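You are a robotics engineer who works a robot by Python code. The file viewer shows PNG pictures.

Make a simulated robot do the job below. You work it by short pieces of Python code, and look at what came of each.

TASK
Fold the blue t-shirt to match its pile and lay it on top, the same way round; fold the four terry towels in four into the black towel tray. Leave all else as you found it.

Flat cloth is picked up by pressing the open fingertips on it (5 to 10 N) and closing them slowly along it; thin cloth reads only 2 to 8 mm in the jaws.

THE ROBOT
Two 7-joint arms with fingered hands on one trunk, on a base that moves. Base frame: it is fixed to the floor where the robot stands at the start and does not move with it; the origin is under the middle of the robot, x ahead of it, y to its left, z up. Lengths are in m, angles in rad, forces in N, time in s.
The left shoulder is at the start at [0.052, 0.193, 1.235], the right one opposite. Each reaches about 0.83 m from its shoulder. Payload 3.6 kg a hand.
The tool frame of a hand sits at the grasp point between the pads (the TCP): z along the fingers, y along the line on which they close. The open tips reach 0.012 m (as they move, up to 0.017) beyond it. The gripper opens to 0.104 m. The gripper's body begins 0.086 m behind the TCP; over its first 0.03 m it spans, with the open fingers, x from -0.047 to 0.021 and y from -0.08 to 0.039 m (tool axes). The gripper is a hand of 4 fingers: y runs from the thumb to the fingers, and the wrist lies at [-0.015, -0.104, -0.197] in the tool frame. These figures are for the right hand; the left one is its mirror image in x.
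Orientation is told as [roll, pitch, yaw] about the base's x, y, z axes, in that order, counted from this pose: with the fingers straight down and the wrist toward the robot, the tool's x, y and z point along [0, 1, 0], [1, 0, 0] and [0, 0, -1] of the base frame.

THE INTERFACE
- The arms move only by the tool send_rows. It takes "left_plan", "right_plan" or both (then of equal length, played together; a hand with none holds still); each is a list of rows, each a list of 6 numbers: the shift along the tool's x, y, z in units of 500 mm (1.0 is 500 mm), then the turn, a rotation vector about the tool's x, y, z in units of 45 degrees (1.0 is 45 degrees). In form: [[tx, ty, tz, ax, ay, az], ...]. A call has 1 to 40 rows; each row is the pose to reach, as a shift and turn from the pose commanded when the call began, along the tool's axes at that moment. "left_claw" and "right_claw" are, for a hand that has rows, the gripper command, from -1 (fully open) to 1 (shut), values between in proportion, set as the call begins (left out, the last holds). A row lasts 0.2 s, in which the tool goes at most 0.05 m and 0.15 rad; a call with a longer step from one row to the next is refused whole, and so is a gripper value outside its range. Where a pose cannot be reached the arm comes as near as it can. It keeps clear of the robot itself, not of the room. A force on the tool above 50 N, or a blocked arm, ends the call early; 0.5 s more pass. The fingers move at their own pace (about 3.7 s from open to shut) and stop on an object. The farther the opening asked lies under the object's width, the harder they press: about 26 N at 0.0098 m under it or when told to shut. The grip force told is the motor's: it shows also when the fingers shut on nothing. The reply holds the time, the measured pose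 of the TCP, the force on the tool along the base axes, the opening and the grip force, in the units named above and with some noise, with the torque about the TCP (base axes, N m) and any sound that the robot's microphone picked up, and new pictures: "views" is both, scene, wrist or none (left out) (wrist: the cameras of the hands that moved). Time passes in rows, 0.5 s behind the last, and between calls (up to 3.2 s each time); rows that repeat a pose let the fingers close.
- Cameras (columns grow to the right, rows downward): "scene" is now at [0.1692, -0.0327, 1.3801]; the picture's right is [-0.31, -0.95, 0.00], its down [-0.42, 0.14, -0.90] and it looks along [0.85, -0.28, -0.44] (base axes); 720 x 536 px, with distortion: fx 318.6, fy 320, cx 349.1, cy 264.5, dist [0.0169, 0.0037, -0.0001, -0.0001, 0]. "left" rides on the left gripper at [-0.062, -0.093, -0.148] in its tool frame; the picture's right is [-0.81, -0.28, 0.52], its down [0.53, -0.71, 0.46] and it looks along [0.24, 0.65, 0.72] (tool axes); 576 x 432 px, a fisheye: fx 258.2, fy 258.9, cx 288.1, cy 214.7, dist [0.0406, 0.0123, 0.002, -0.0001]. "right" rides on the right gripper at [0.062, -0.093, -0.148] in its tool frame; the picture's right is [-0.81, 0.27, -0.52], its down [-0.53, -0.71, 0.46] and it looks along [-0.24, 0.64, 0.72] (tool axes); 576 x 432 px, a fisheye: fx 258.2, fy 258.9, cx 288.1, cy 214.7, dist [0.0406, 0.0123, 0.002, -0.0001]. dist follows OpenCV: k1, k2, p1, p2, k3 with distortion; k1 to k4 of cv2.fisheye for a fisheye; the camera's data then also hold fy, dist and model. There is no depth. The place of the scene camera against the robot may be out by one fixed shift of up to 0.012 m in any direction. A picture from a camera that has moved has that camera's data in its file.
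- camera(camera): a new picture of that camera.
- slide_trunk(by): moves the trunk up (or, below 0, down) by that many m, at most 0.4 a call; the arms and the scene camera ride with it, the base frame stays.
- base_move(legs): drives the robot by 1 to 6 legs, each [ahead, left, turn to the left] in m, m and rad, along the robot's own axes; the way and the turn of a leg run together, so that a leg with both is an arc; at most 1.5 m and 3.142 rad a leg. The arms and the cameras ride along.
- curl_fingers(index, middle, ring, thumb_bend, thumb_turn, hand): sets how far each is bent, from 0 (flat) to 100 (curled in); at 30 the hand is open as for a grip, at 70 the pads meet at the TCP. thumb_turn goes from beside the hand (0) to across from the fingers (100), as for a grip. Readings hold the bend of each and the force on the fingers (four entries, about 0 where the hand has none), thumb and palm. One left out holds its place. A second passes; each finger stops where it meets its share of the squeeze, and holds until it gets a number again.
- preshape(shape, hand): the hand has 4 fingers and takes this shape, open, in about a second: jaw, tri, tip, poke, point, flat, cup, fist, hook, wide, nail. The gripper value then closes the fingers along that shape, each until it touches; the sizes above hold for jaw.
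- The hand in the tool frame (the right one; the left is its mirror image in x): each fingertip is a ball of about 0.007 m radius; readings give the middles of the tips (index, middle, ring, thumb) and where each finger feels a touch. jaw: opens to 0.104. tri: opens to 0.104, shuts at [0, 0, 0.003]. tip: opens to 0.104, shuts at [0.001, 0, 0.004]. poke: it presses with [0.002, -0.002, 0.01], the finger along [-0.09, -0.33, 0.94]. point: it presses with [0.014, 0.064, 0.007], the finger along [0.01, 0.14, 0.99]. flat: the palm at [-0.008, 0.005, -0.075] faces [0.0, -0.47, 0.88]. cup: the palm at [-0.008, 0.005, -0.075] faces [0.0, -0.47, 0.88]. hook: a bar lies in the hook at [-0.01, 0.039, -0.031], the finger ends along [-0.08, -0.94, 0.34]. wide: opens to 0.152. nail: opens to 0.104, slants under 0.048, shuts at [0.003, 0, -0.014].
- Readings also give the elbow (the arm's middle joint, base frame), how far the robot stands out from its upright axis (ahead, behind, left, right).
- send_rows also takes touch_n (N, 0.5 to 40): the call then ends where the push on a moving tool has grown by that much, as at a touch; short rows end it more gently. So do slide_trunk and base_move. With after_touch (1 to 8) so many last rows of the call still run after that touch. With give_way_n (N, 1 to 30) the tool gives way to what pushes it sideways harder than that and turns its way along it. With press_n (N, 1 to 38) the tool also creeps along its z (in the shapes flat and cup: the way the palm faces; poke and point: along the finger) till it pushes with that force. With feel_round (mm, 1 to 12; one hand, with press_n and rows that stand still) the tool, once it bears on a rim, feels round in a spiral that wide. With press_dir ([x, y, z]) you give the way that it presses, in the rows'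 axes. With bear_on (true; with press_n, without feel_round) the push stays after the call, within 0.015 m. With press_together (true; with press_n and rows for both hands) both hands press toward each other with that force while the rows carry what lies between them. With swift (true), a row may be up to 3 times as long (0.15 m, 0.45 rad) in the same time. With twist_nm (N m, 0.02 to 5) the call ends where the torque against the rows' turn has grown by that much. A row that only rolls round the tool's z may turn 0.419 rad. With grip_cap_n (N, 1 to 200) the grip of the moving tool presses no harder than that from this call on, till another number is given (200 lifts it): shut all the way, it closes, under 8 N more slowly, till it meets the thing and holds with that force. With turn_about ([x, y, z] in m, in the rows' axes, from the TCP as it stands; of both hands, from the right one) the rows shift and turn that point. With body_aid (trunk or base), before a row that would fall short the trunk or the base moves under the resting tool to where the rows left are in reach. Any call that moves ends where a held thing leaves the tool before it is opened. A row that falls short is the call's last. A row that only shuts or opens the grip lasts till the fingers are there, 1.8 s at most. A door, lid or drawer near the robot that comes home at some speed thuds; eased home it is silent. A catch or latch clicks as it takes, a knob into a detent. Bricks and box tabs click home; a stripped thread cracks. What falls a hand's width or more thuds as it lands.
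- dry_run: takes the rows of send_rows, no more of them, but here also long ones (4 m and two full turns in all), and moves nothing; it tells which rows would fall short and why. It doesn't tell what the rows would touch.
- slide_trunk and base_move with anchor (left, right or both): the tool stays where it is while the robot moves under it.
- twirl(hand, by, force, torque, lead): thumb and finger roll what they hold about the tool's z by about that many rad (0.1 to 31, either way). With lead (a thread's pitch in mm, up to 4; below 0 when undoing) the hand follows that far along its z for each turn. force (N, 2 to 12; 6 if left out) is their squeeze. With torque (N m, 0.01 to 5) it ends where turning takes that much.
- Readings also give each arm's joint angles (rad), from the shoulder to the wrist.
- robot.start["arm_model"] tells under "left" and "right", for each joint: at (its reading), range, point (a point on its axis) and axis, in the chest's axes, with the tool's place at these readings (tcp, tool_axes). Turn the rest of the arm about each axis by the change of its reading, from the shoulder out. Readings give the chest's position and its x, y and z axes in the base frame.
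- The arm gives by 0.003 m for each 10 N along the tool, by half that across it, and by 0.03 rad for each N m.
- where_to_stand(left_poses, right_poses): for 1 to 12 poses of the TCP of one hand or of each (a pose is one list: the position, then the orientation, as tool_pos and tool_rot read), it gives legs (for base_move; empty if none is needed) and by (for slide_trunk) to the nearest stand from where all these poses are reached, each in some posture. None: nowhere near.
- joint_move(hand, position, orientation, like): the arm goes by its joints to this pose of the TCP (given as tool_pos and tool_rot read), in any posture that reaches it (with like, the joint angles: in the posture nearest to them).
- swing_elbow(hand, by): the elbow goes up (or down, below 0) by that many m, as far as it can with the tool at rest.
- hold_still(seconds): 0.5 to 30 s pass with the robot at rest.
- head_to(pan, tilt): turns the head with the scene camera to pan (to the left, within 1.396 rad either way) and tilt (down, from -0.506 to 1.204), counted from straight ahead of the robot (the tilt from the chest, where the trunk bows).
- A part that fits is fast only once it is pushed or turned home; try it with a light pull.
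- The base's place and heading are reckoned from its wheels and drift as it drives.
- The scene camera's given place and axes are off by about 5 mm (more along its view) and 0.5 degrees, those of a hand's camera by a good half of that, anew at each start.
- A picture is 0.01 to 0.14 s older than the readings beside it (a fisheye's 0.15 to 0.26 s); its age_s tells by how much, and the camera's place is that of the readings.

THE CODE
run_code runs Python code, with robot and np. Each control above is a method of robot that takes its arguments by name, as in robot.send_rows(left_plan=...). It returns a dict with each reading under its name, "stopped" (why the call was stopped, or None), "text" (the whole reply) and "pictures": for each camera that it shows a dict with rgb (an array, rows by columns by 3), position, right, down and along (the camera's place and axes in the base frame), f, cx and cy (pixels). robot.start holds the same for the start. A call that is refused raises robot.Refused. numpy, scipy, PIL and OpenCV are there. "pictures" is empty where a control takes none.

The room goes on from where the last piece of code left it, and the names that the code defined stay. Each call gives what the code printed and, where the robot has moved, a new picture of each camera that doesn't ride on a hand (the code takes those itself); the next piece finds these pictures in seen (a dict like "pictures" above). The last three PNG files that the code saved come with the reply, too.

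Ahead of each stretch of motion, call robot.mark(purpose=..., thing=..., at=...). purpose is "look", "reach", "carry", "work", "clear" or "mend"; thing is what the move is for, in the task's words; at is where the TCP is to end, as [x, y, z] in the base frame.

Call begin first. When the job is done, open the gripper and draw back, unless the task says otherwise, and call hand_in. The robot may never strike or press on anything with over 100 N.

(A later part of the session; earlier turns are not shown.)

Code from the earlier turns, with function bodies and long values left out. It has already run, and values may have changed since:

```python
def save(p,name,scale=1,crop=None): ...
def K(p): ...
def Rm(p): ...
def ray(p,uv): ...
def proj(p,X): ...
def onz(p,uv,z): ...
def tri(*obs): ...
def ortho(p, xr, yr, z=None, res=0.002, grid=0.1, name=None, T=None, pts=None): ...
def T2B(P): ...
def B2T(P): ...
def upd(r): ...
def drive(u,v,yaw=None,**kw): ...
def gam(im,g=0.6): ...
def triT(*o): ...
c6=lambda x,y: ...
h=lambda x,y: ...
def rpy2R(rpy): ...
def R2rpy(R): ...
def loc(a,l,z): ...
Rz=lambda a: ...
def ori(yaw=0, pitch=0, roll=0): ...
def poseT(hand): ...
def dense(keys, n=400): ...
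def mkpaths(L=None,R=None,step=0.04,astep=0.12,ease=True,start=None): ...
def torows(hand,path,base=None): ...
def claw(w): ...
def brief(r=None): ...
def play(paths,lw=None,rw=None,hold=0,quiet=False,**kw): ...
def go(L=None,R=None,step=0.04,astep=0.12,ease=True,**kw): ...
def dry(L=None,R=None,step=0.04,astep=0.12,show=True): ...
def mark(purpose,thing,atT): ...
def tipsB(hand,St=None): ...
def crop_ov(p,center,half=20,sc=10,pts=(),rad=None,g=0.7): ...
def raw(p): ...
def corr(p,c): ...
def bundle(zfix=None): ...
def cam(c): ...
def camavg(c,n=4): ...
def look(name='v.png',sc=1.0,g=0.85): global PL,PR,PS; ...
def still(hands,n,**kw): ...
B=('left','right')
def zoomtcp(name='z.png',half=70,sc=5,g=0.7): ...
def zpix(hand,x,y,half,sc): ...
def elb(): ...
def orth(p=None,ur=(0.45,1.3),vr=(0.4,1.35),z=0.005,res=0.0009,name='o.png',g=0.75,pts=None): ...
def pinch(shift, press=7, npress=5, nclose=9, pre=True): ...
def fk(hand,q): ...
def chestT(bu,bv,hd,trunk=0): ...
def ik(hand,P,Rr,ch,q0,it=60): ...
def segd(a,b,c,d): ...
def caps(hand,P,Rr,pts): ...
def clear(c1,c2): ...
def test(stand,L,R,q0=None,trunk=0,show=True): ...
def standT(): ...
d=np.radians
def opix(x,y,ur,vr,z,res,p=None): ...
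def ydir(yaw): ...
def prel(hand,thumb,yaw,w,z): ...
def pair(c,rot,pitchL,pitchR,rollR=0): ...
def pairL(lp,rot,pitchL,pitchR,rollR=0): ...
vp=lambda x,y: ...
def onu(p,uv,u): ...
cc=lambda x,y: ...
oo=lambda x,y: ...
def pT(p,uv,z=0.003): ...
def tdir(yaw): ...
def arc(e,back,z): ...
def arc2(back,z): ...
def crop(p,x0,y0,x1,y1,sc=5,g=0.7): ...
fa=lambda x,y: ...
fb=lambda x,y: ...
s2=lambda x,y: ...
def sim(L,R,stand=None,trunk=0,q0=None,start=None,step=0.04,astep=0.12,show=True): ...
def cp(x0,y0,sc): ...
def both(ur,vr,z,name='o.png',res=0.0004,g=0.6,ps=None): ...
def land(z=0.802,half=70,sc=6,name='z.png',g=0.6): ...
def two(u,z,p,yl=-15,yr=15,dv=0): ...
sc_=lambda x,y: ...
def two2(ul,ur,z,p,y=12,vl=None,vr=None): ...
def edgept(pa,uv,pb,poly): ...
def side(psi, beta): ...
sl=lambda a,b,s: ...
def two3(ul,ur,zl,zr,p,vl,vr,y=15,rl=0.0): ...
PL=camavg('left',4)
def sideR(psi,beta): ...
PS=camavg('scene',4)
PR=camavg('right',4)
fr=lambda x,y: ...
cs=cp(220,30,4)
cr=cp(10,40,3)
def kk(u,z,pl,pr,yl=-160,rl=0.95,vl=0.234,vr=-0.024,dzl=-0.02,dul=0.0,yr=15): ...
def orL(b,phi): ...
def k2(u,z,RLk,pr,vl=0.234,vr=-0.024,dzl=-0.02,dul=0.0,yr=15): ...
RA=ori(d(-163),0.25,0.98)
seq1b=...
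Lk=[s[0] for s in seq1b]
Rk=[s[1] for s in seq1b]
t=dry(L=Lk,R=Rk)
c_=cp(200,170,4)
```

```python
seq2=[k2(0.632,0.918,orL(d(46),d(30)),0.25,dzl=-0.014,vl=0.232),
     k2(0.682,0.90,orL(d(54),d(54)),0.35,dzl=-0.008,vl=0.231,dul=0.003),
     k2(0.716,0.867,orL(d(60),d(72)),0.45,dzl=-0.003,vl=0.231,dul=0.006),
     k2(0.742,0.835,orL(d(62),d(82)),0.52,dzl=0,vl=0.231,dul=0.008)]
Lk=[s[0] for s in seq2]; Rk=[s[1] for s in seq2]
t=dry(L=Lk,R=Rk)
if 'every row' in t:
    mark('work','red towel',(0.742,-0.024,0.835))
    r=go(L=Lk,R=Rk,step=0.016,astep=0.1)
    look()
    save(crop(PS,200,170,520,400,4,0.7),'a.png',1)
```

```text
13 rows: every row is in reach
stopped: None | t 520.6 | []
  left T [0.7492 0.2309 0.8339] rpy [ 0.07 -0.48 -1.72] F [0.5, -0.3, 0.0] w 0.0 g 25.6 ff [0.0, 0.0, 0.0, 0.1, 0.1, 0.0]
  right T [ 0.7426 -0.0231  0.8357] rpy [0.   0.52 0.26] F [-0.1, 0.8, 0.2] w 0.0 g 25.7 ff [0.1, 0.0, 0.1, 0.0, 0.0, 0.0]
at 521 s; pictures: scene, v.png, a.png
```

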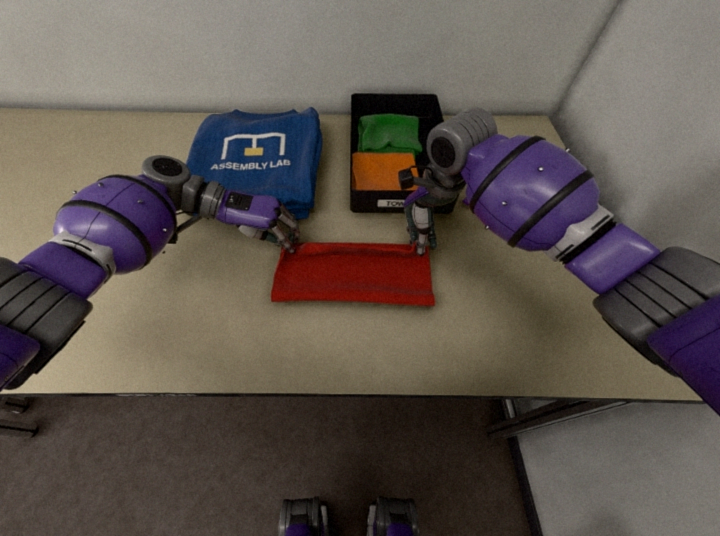

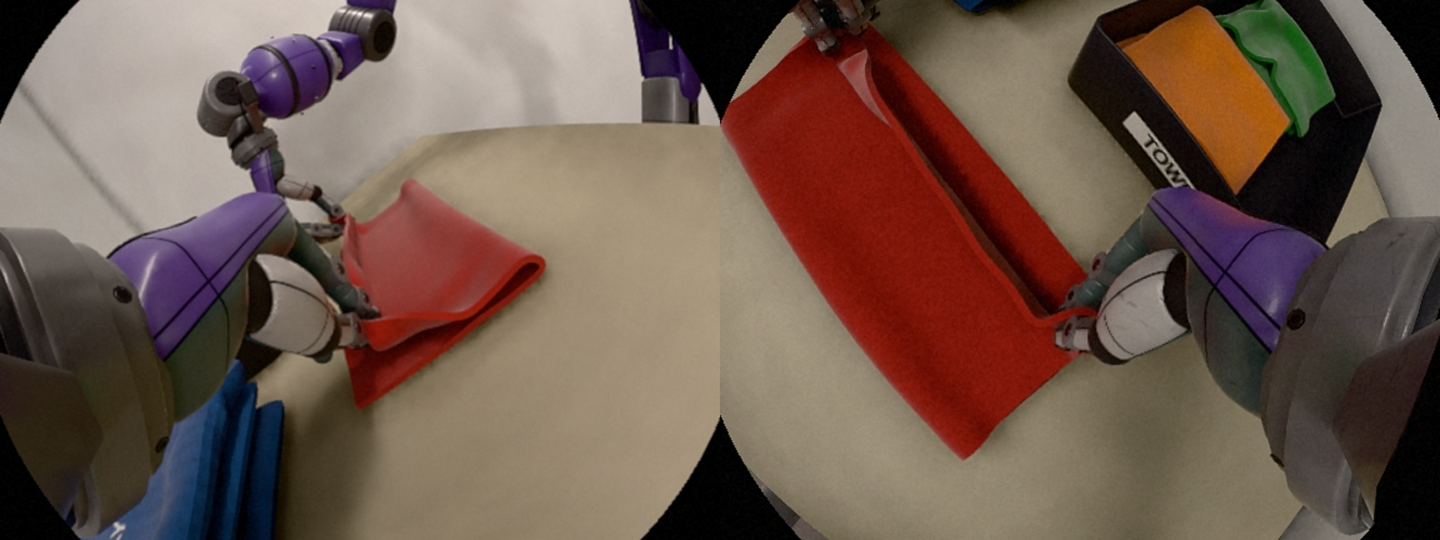

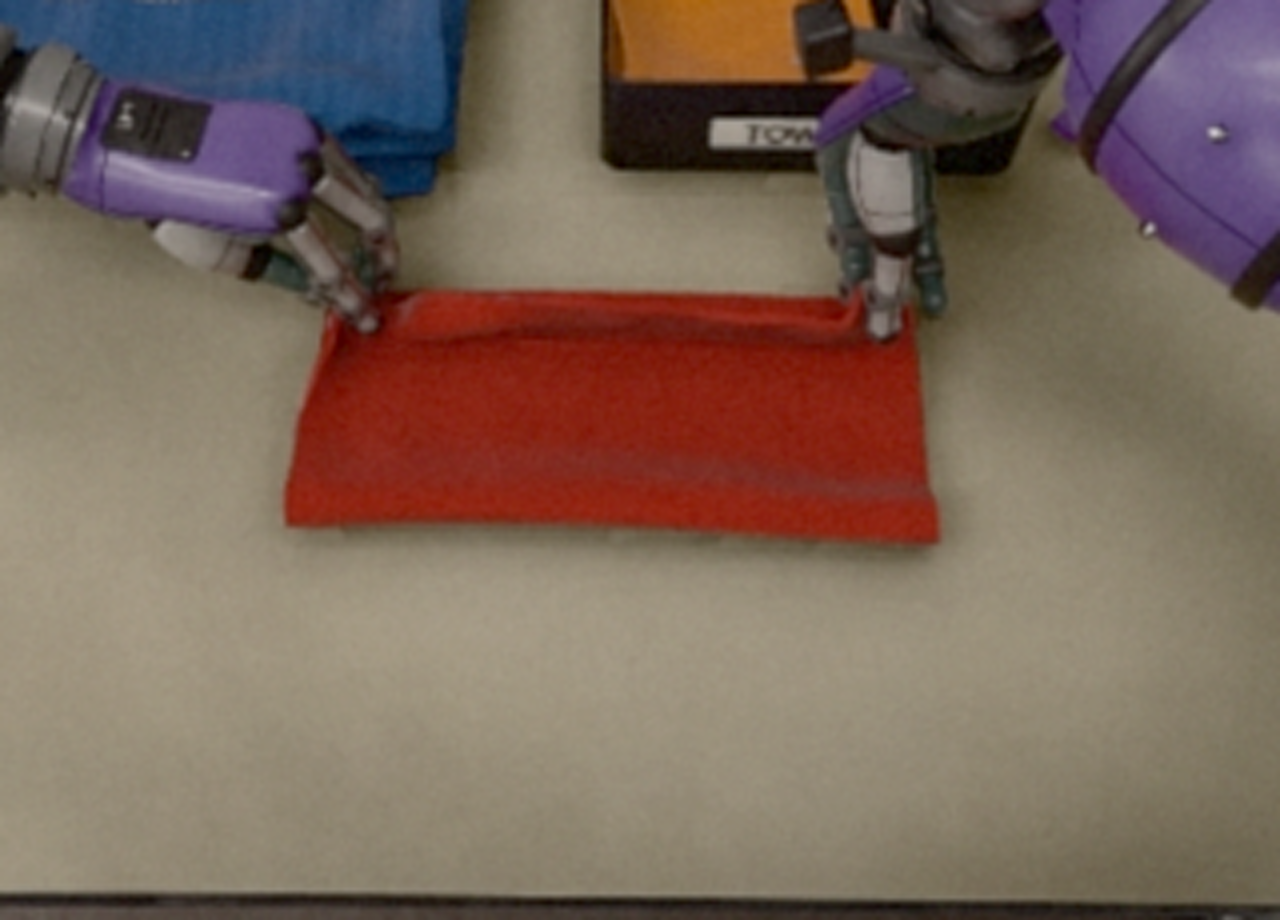

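```python
print('fold L',triT((PS,c_(288,520)),(PL,vp(543,263))),pT(PS,c_(288,525),0.012))
print('fold R',triT((PS,c_(938,535)),(PR,vp(966,457)),(PL,vp(408,183))),pT(PS,c_(938,542),0.012))
print('fold mid',pT(PS,c_(600,526),0.010))
print('C3',pT(PL,vp(360,409),0.002))
save(np.hstack([crop(PL,250,170,460,350,4,0.7),crop(PR,40,0,220,180,4,0.7)]),'z.png',1)
```

```text
fold L (array([0.6467, 0.2537, 0.8088]), [[0.3, -0.4], [1.5, -0.2]]) [0.6421 0.2532 0.811 ]
fold R (array([ 0.6376, -0.0368,  0.8176]), [[-0.1, -2.1], [2.7, -1.1], [3.0, -1.4]]) [ 0.6334 -0.0378  0.811 ]
fold mid [0.6424 0.113  0.809 ]
C3 [0.7786 0.2477 0.801 ]
at 521 s; pictures: z.png
```

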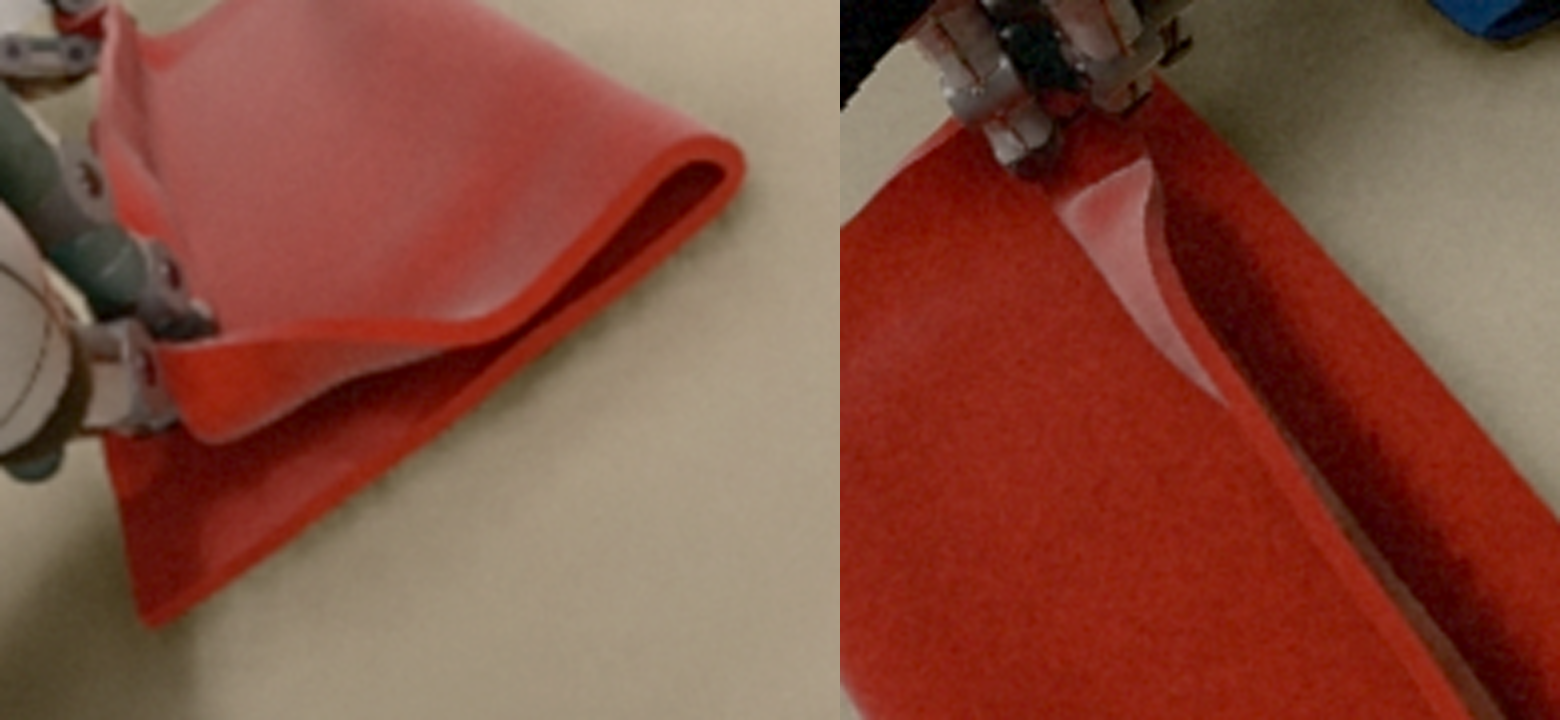

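```python
RLc=poseT('left')[1]; RRc=poseT('right')[1]
Rp=ori(d(88),-0.025)
Lk=[((0.754,0.258,0.85),RLc),((0.745,0.29,0.90),sl(RLc,ori(d(-40),-0.3),0.25)),((0.70,0.33,0.97),sl(RLc,ori(d(-40),-0.3),0.7)),((0.68,0.36,1.02),ori(d(-40),-0.3))]
Rk=[((0.768,-0.03,0.845),RRc),((0.778,-0.035,0.885),sl(RRc,Rp,0.2)),((0.745,-0.02,0.905),sl(RRc,Rp,0.65)),((0.712,-0.006,0.875),Rp)]
t=dry(L=Lk,R=Rk); sim(L=Lk,R=Rk)
if 'every row' in t:
    mark('clear','red towel',(0.768,-0.03,0.845))
    r=still(B,4,left_claw=claw(0.04),right_claw=claw(0.04))
    mark('reach','red towel end',(0.712,-0.006,0.875))
    r=go(L=Lk,R=Rk,step=0.025,astep=0.12)
    look()
    save(crop(PS,200,170,520,400,4,0.7),'a.png',1)
```

```text
14 rows: every row is in reach
sim: max err [0.0001 0.0002] min clear 0.213 min elbow z [1.0456 1.0425] R elbow v min -0.25 j4 max [2.19 1.61] q end [ 0.7  1.6 -0.5  2.2  1.6 -0.5 -0.1] [ 1.   0.6 -0.7  1.6  1.4 -1.3 -1. ]
stopped: None | t 522.5 | []
  left T [0.7493 0.231  0.8339] rpy [ 0.07 -0.48 -1.72] F [0.3, 0.8, -0.2] w 0.0403 g 0.0 ff [0.1, 0.0, 0.0, 0.0, 0.1, 0.0]
  right T [ 0.7426 -0.0232  0.8356] rpy [0.   0.52 0.26] F [0.1, -0.1, 0.3] w 0.0396 g 0.0 ff [0.0, 0.0, 0.0, 0.0, 0.0, 0.0]
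stopped: None | t 525.9 | []
  left T [0.6806 0.36   1.0204] rpy [-0.01 -0.3  -0.7 ] F [0.2, -0.6, 0.1] w 0.0403 g 0.0 ff [0.0, 0.1, 0.0, 0.0, 0.0, 0.0]
  right T [ 0.7117 -0.0064  0.8745] rpy [ 0.   -0.03  1.53] F [0.4, 0.1, 0.0] w 0.0396 g 0.1 ff [0.0, 0.1, 0.0, 0.0, 0.1, 0.0]
at 526 s; pictures: scene, v.png, a.png
```

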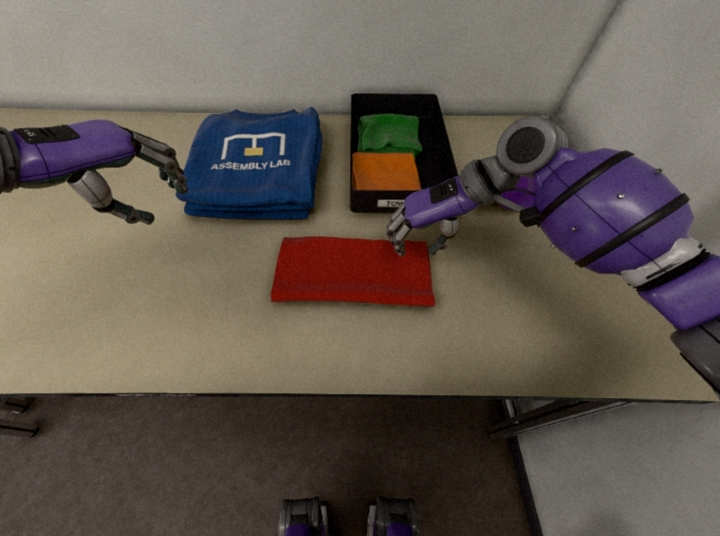

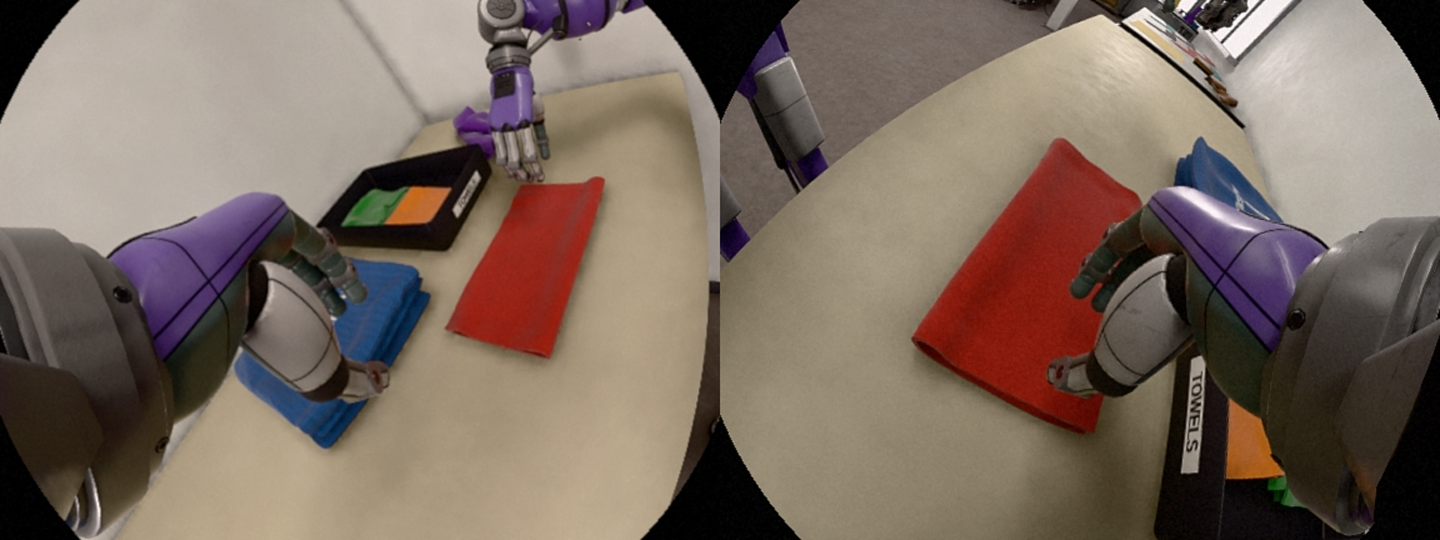

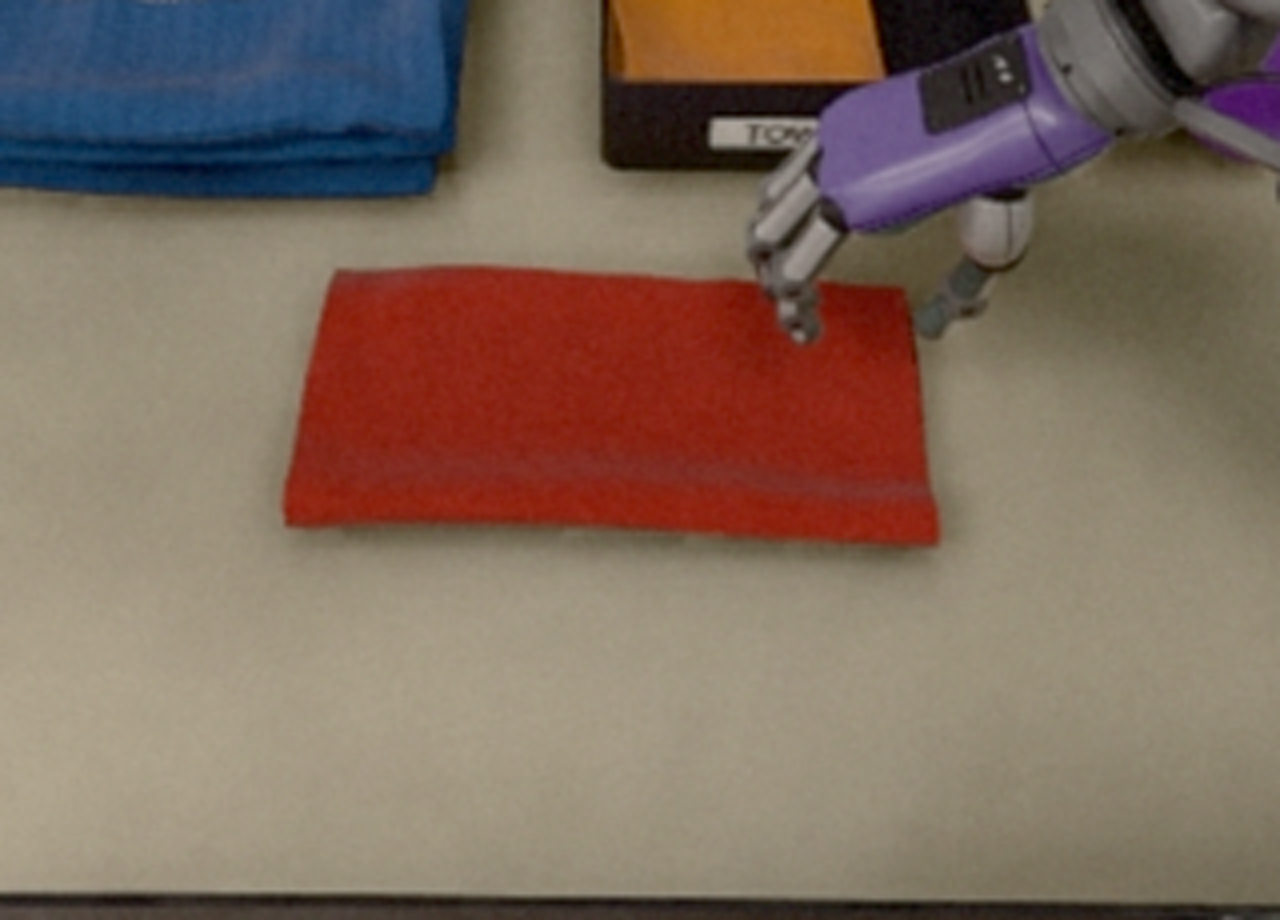

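```python
for nm,q in dict(farL=(335,270),farM=(600,275),farR=(905,290),nearR=(938,542),nearL=(288,525),endR=(920,400)).items(): print(nm,pT(PS,c_(*q),0.011))
save(crop(PR,130,200,340,370,6,0.6),'z.png',1)
```

```text
farL [0.7889 0.2489 0.81  ]
farM [0.7856 0.1126 0.81  ]
farR [ 0.7758 -0.0427  0.81  ]
nearR [ 0.6338 -0.038   0.81  ]
nearL [0.6425 0.2534 0.81  ]
endR [ 0.7092 -0.0408  0.81  ]
at 526 s; pictures: z.png
```

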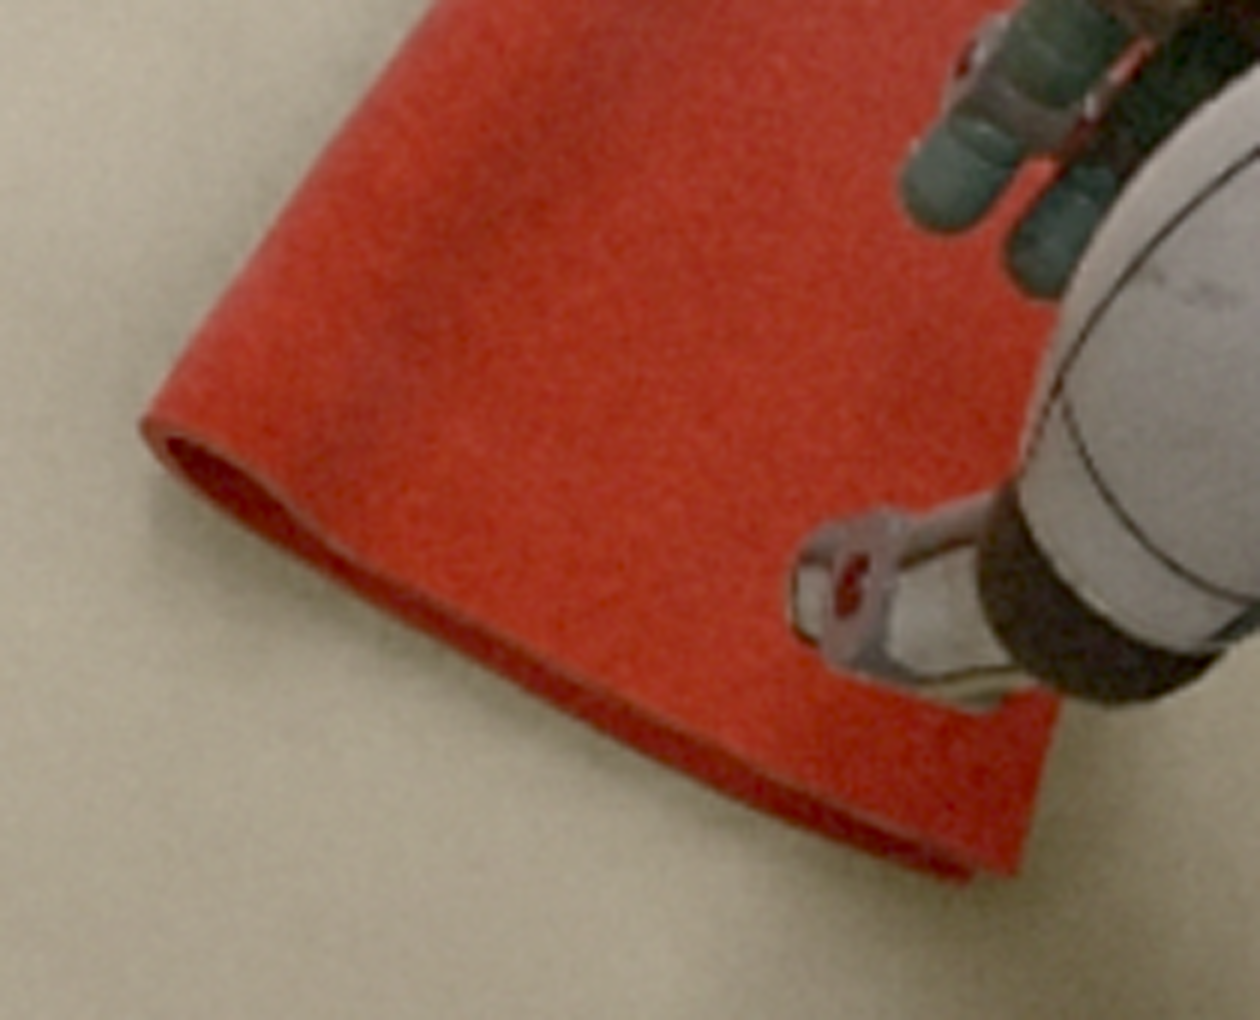

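```python
cz=cp(130,200,6)
print([pT(PR,cz(*q),z) for q,z in [((560,668),0.011),((560,705),0.001),((1018,876),0.008),((965,884),0.001),((142,425),0.012)]])
mark('reach','red towel end',(0.704,-0.001,0.826))
r=go(R=[((0.704,-0.001,0.826),Rp)],step=0.02)
look(); land(0.809)
```

```text
[array([ 0.6967, -0.0385,  0.81  ]), array([ 0.7011, -0.0407,  0.8   ]), array([ 0.7785, -0.0393,  0.807 ]), array([ 0.7735, -0.0418,  0.8   ]), array([ 0.6306, -0.0359,  0.811 ])]
stopped: None | t 527.0 | []
  left T [0.6807 0.36   1.0201] rpy [-0.  -0.3 -0.7] F [0.1, -0.6, 0.4] w 0.0403 g 0.1 ff [0.0, 0.0, 0.0, 0.0, 0.0, 0.0]
  right T [ 0.7039 -0.0005  0.8263] rpy [ 0.   -0.03  1.54] F [0.4, 0.0, -0.1] w 0.0396 g 0.0 ff [0.1, 0.0, 0.0, 0.0, 0.1, 0.0]
at 527 s; pictures: scene, v.png, z.png
```

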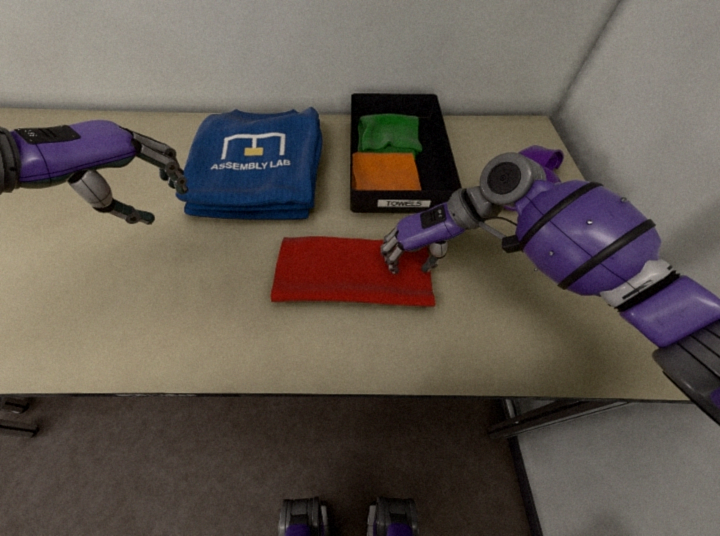

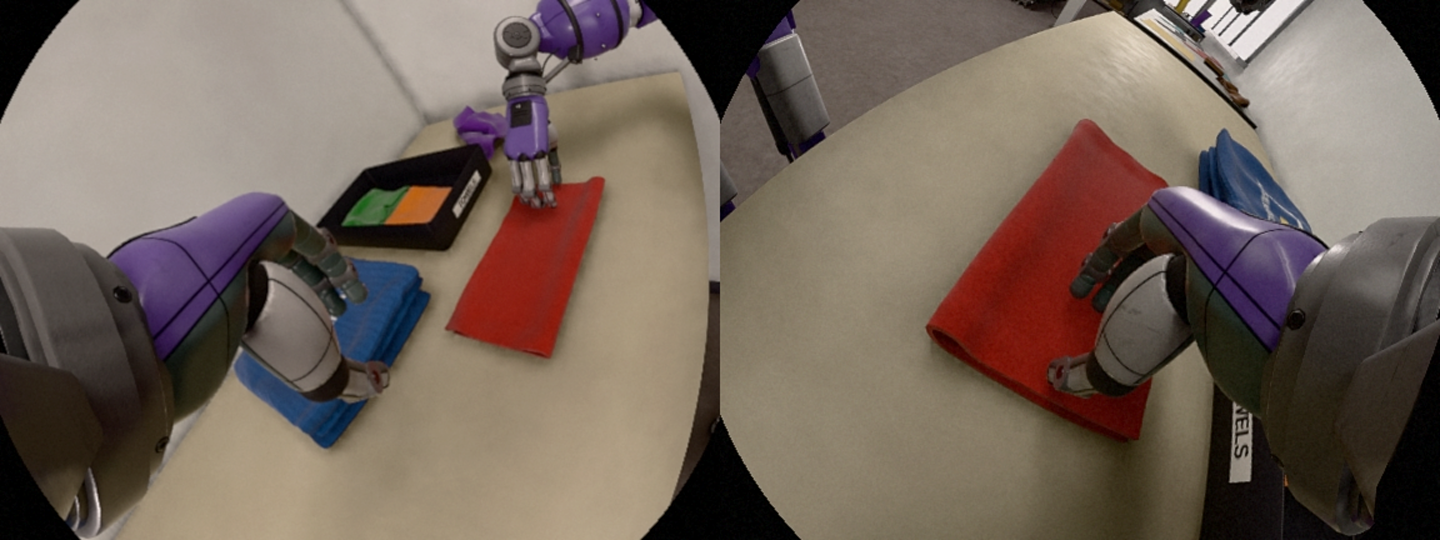

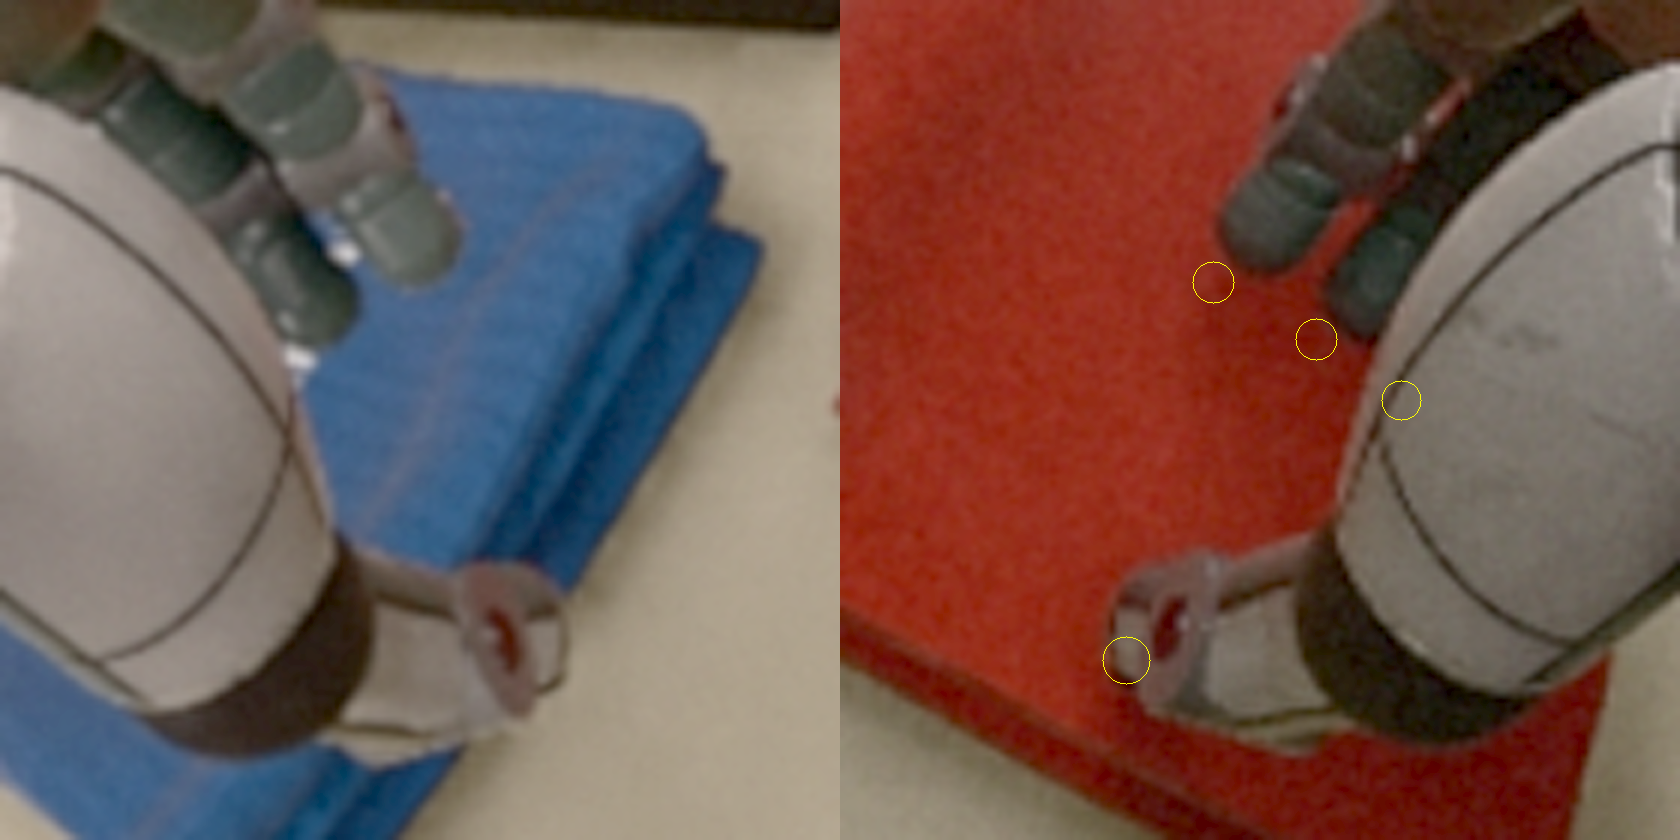

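```python
mark('work','red towel end',(0.704,-0.001,0.812))
r=pinch({'right':(0,0,0)},press=7,npress=5,nclose=9)
look(); save(crop(PR,130,170,370,390,5,0.6),'a.png',1)
r=go(R=[((0.704,0.002,0.85),Rp),((0.704,0.012,0.885),Rp)],step=0.014)
look(); save(np.hstack([crop(PR,130,170,400,420,4,0.6),crop(PL,330,60,530,310,4,0.6)]),'z.png',1)
```

```text
stopped: None | t 528.3 | []
  left T [0.6803 0.3601 1.0201] rpy [-0.  -0.3 -0.7] F [0.1, -0.4, 0.3] w 0.0403 g 0.1 ff [0.0, 0.0, 0.0, 0.0, 0.1, 0.0]
  right T [ 0.7045 -0.0005  0.8175] rpy [ 0.   -0.03  1.54] F [-0.4, -0.9, 6.3] w 0.04 g 0.2 ff [0.0, 0.1, 0.0, 0.0, 0.0, 0.0]
stopped: None | t 532.2 | []
  left T [0.6804 0.3602 1.0201] rpy [-0.  -0.3 -0.7] F [0.3, -0.6, 0.2] w 0.0403 g 0.0 ff [0.0, 0.1, 0.0, 0.0, 0.0, 0.0]
  right T [ 0.7052 -0.0002  0.8185] rpy [-0.   -0.03  1.54] F [1.3, -0.4, 6.8] w 0.0 g 26.3 ff [0.1, 0.1, 0.0, 0.1, 0.0, 0.1]
stopped: None | t 533.7 | []
  left T [0.6807 0.3601 1.0202] rpy [-0.  -0.3 -0.7] F [0.1, -0.8, 0.2] w 0.0403 g 0.0 ff [0.1, 0.1, 0.0, 0.0, 0.0, 0.1]
  right T [0.7036 0.0115 0.8818] rpy [ 0.   -0.02  1.54] F [0.3, 0.2, -0.5] w 0.0 g 25.9 ff [0.0, 0.0, 0.0, 0.0, 0.0, 0.1]
at 534 s; pictures: scene, a.png, v.png, z.png
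```

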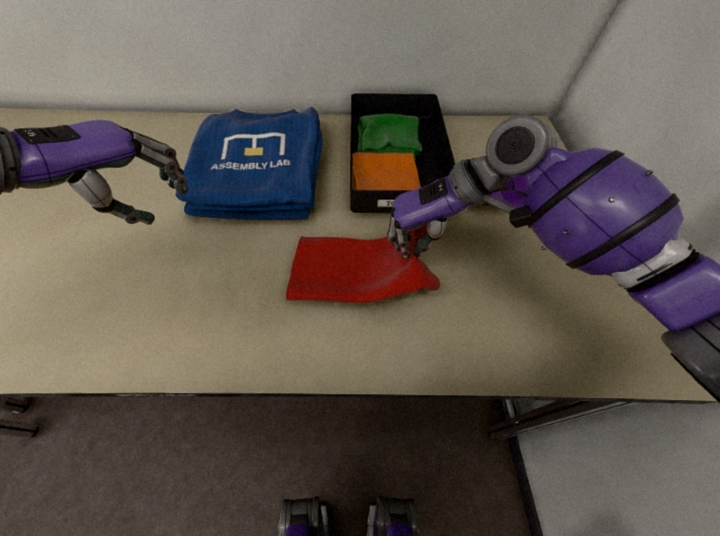

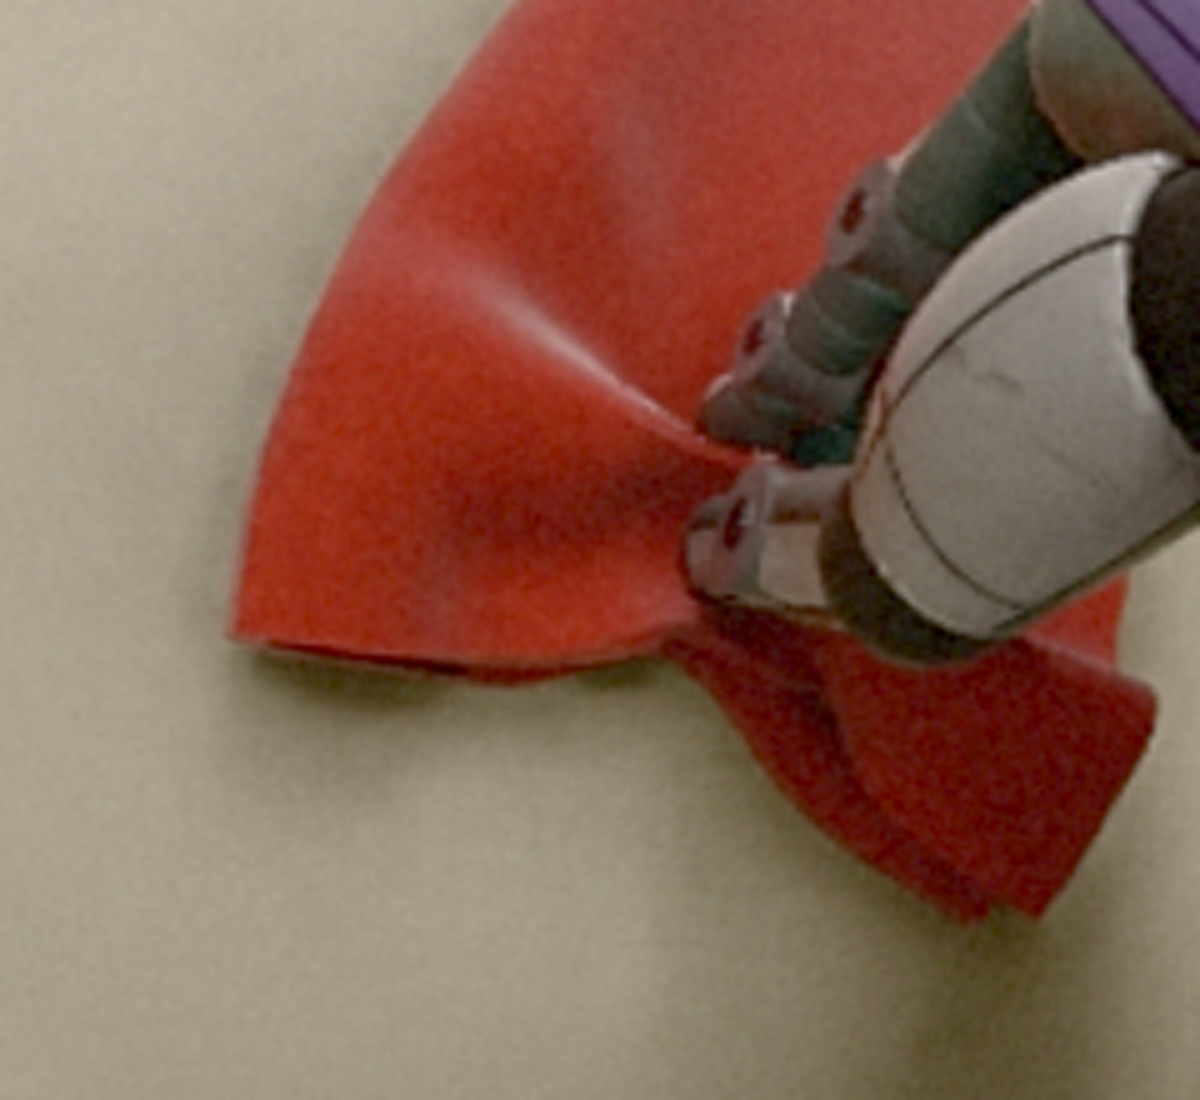

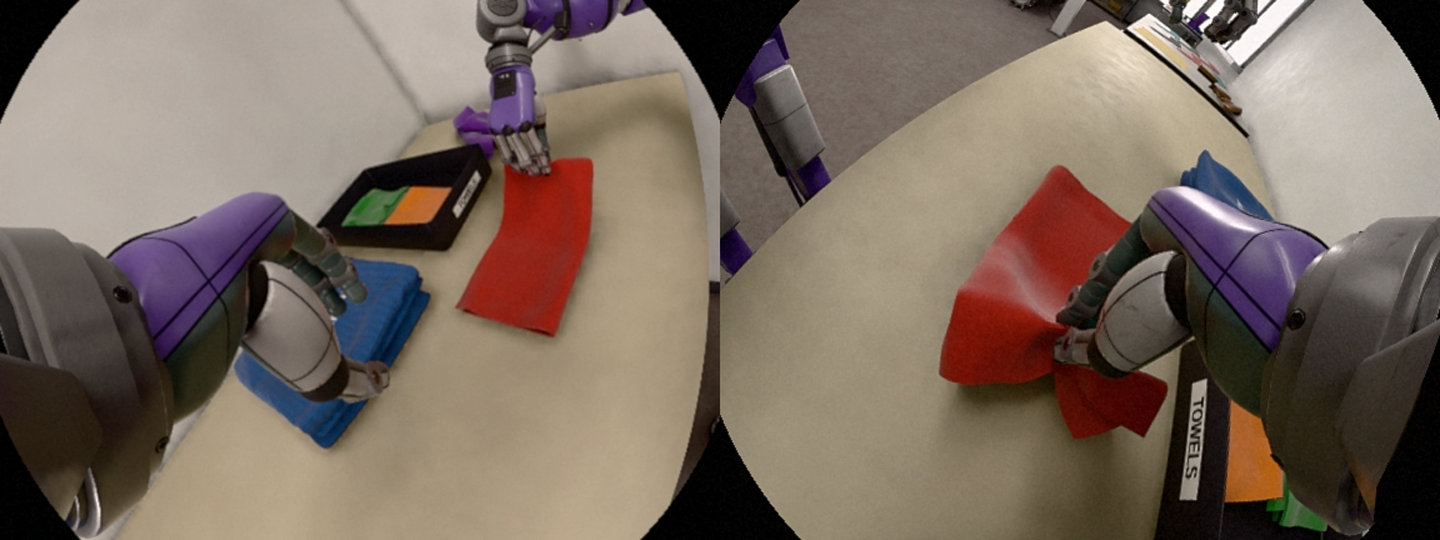

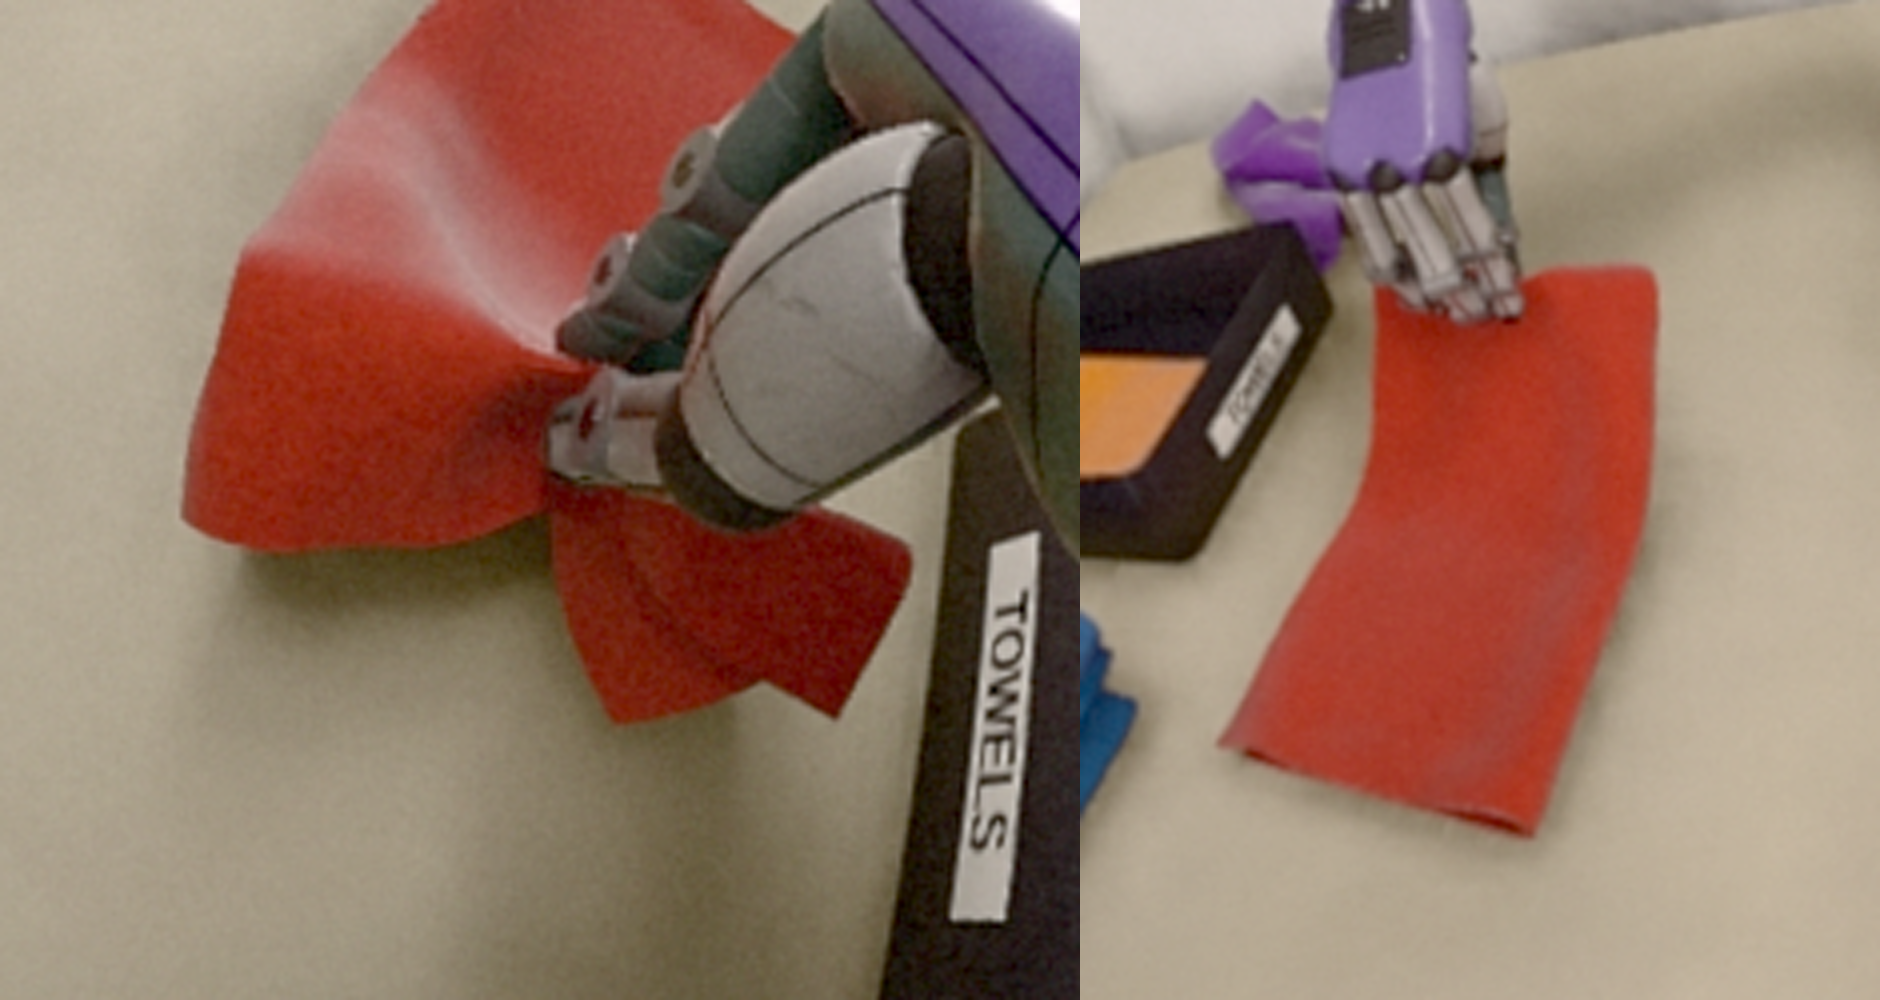

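```python
print(standT())
vT=0.005
trayK=[((1.03,vT,1.125),ori(0,-0.3)),((1.05,vT,1.08),ori(0,-0.3)),((1.095,vT,1.06),ori(0,-0.38)),((1.155,vT,1.0),ori(0,-0.5)),((1.19,vT,0.94),ori(0,-0.58)),
       ((1.17,vT,0.935),ori(0,-0.58)),((1.135,vT,0.912),ori(0,-0.55)),((1.10,vT,0.87),ori(0,-0.5))]
for st,tr in (((0.40,0.22),0),((0.40,0.22),-0.05),((0.40,0.22),-0.1)):
    Lp=(np.array([st[0]+0.443,st[1]+0.247,1.02+tr]),ori(d(-40),-0.3))
    s0={'left':Lp,'right':(np.array([0.95,vT,1.15]),ori(0,-0.3))}
    stn=np.array(standT(),float).copy(); stn[:2]=st
    sim(None,trayK,stand=tuple(stn),trunk=tr,start=s0)
```

```text
(np.float64(0.23657231502068032), np.float64(0.11279210861472526), -0.0010000000000000009)
sim: max err [0.     0.0003] min clear 0.265 min elbow z [1.2298 1.007 ] R elbow v min -0.18 j4 max [2.19 2.05] q end [ 0.7  1.6 -0.6  2.2  1.6 -0.5 -0.1] [ 1.   0.4 -0.6  1.3  0.  -0.6  0.7]
sim: max err [0.     0.0002] min clear 0.265 min elbow z [1.1952 0.9727] R elbow v min -0.18 j4 max [2.23 2.03] q end [ 0.7  1.6 -0.5  2.2  1.6 -0.4 -0.1] [ 1.1  0.5 -0.6  1.5  0.1 -0.7  0.7]
sim: max err [0.0001 0.    ] min clear 0.265 min elbow z [1.1635 0.9443] R elbow v min -0.17 j4 max [2.26 1.98] q end [ 0.8  1.7 -0.5  2.3  1.6 -0.3 -0.1] [ 1.2  0.6 -0.7  1.6  0.2 -0.9  0.8]
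at 534 s; pictures: none, as the robot has not moved
```

```python
Rk=[((0.706,0.045,0.95),ori(d(88),-0.03)),((0.712,0.085,1.03),ori(d(84),-0.06)),((0.725,0.09,1.085),ori(d(62),-0.14)),((0.745,0.03,1.125),ori(d(25),-0.25)),((0.765,-0.06,1.14),ori(0,-0.3))]
t=dry(R=Rk); sim(None,Rk)
if 'every row' in t:
    mark('carry','red towel',(0.765,-0.06,1.14))
    r=go(R=Rk,step=0.025,astep=0.1,hold=2)
    look(); look()
    save(np.hstack([crop(PS,330,20,530,280,4,0.7),crop(PL,330,20,530,280,4,0.7)]),'z.png',1)
```

```text
18 rows: every row is in reach
sim: max err [0.     0.0003] min clear 0.219 min elbow z [1.2272 1.0438] R elbow v min -0.27 j4 max [2.18 2.22] q end [ 0.7  1.6 -0.6  2.2  1.6 -0.5 -0.2] [ 1.3  0.7 -0.6  2.2  0.6 -1.7  0.8]
stopped: None | t 539.3 | []
  left T [0.6806 0.36   1.02  ] rpy [-0.  -0.3 -0.7] F [0.4, -0.5, 0.1] w 0.0403 g 0.0 ff [0.1, 0.0, 0.0, 0.0, 0.0, 0.1]
  right T [ 0.7642 -0.0592  1.14  ] rpy [-0.  -0.3 -0. ] F [0.3, -0.1, -0.4] w 0.0 g 26.3 ff [0.0, 0.0, 0.0, 0.0, 0.0, 0.0]
at 541 s; pictures: scene, v.png, z.png
```

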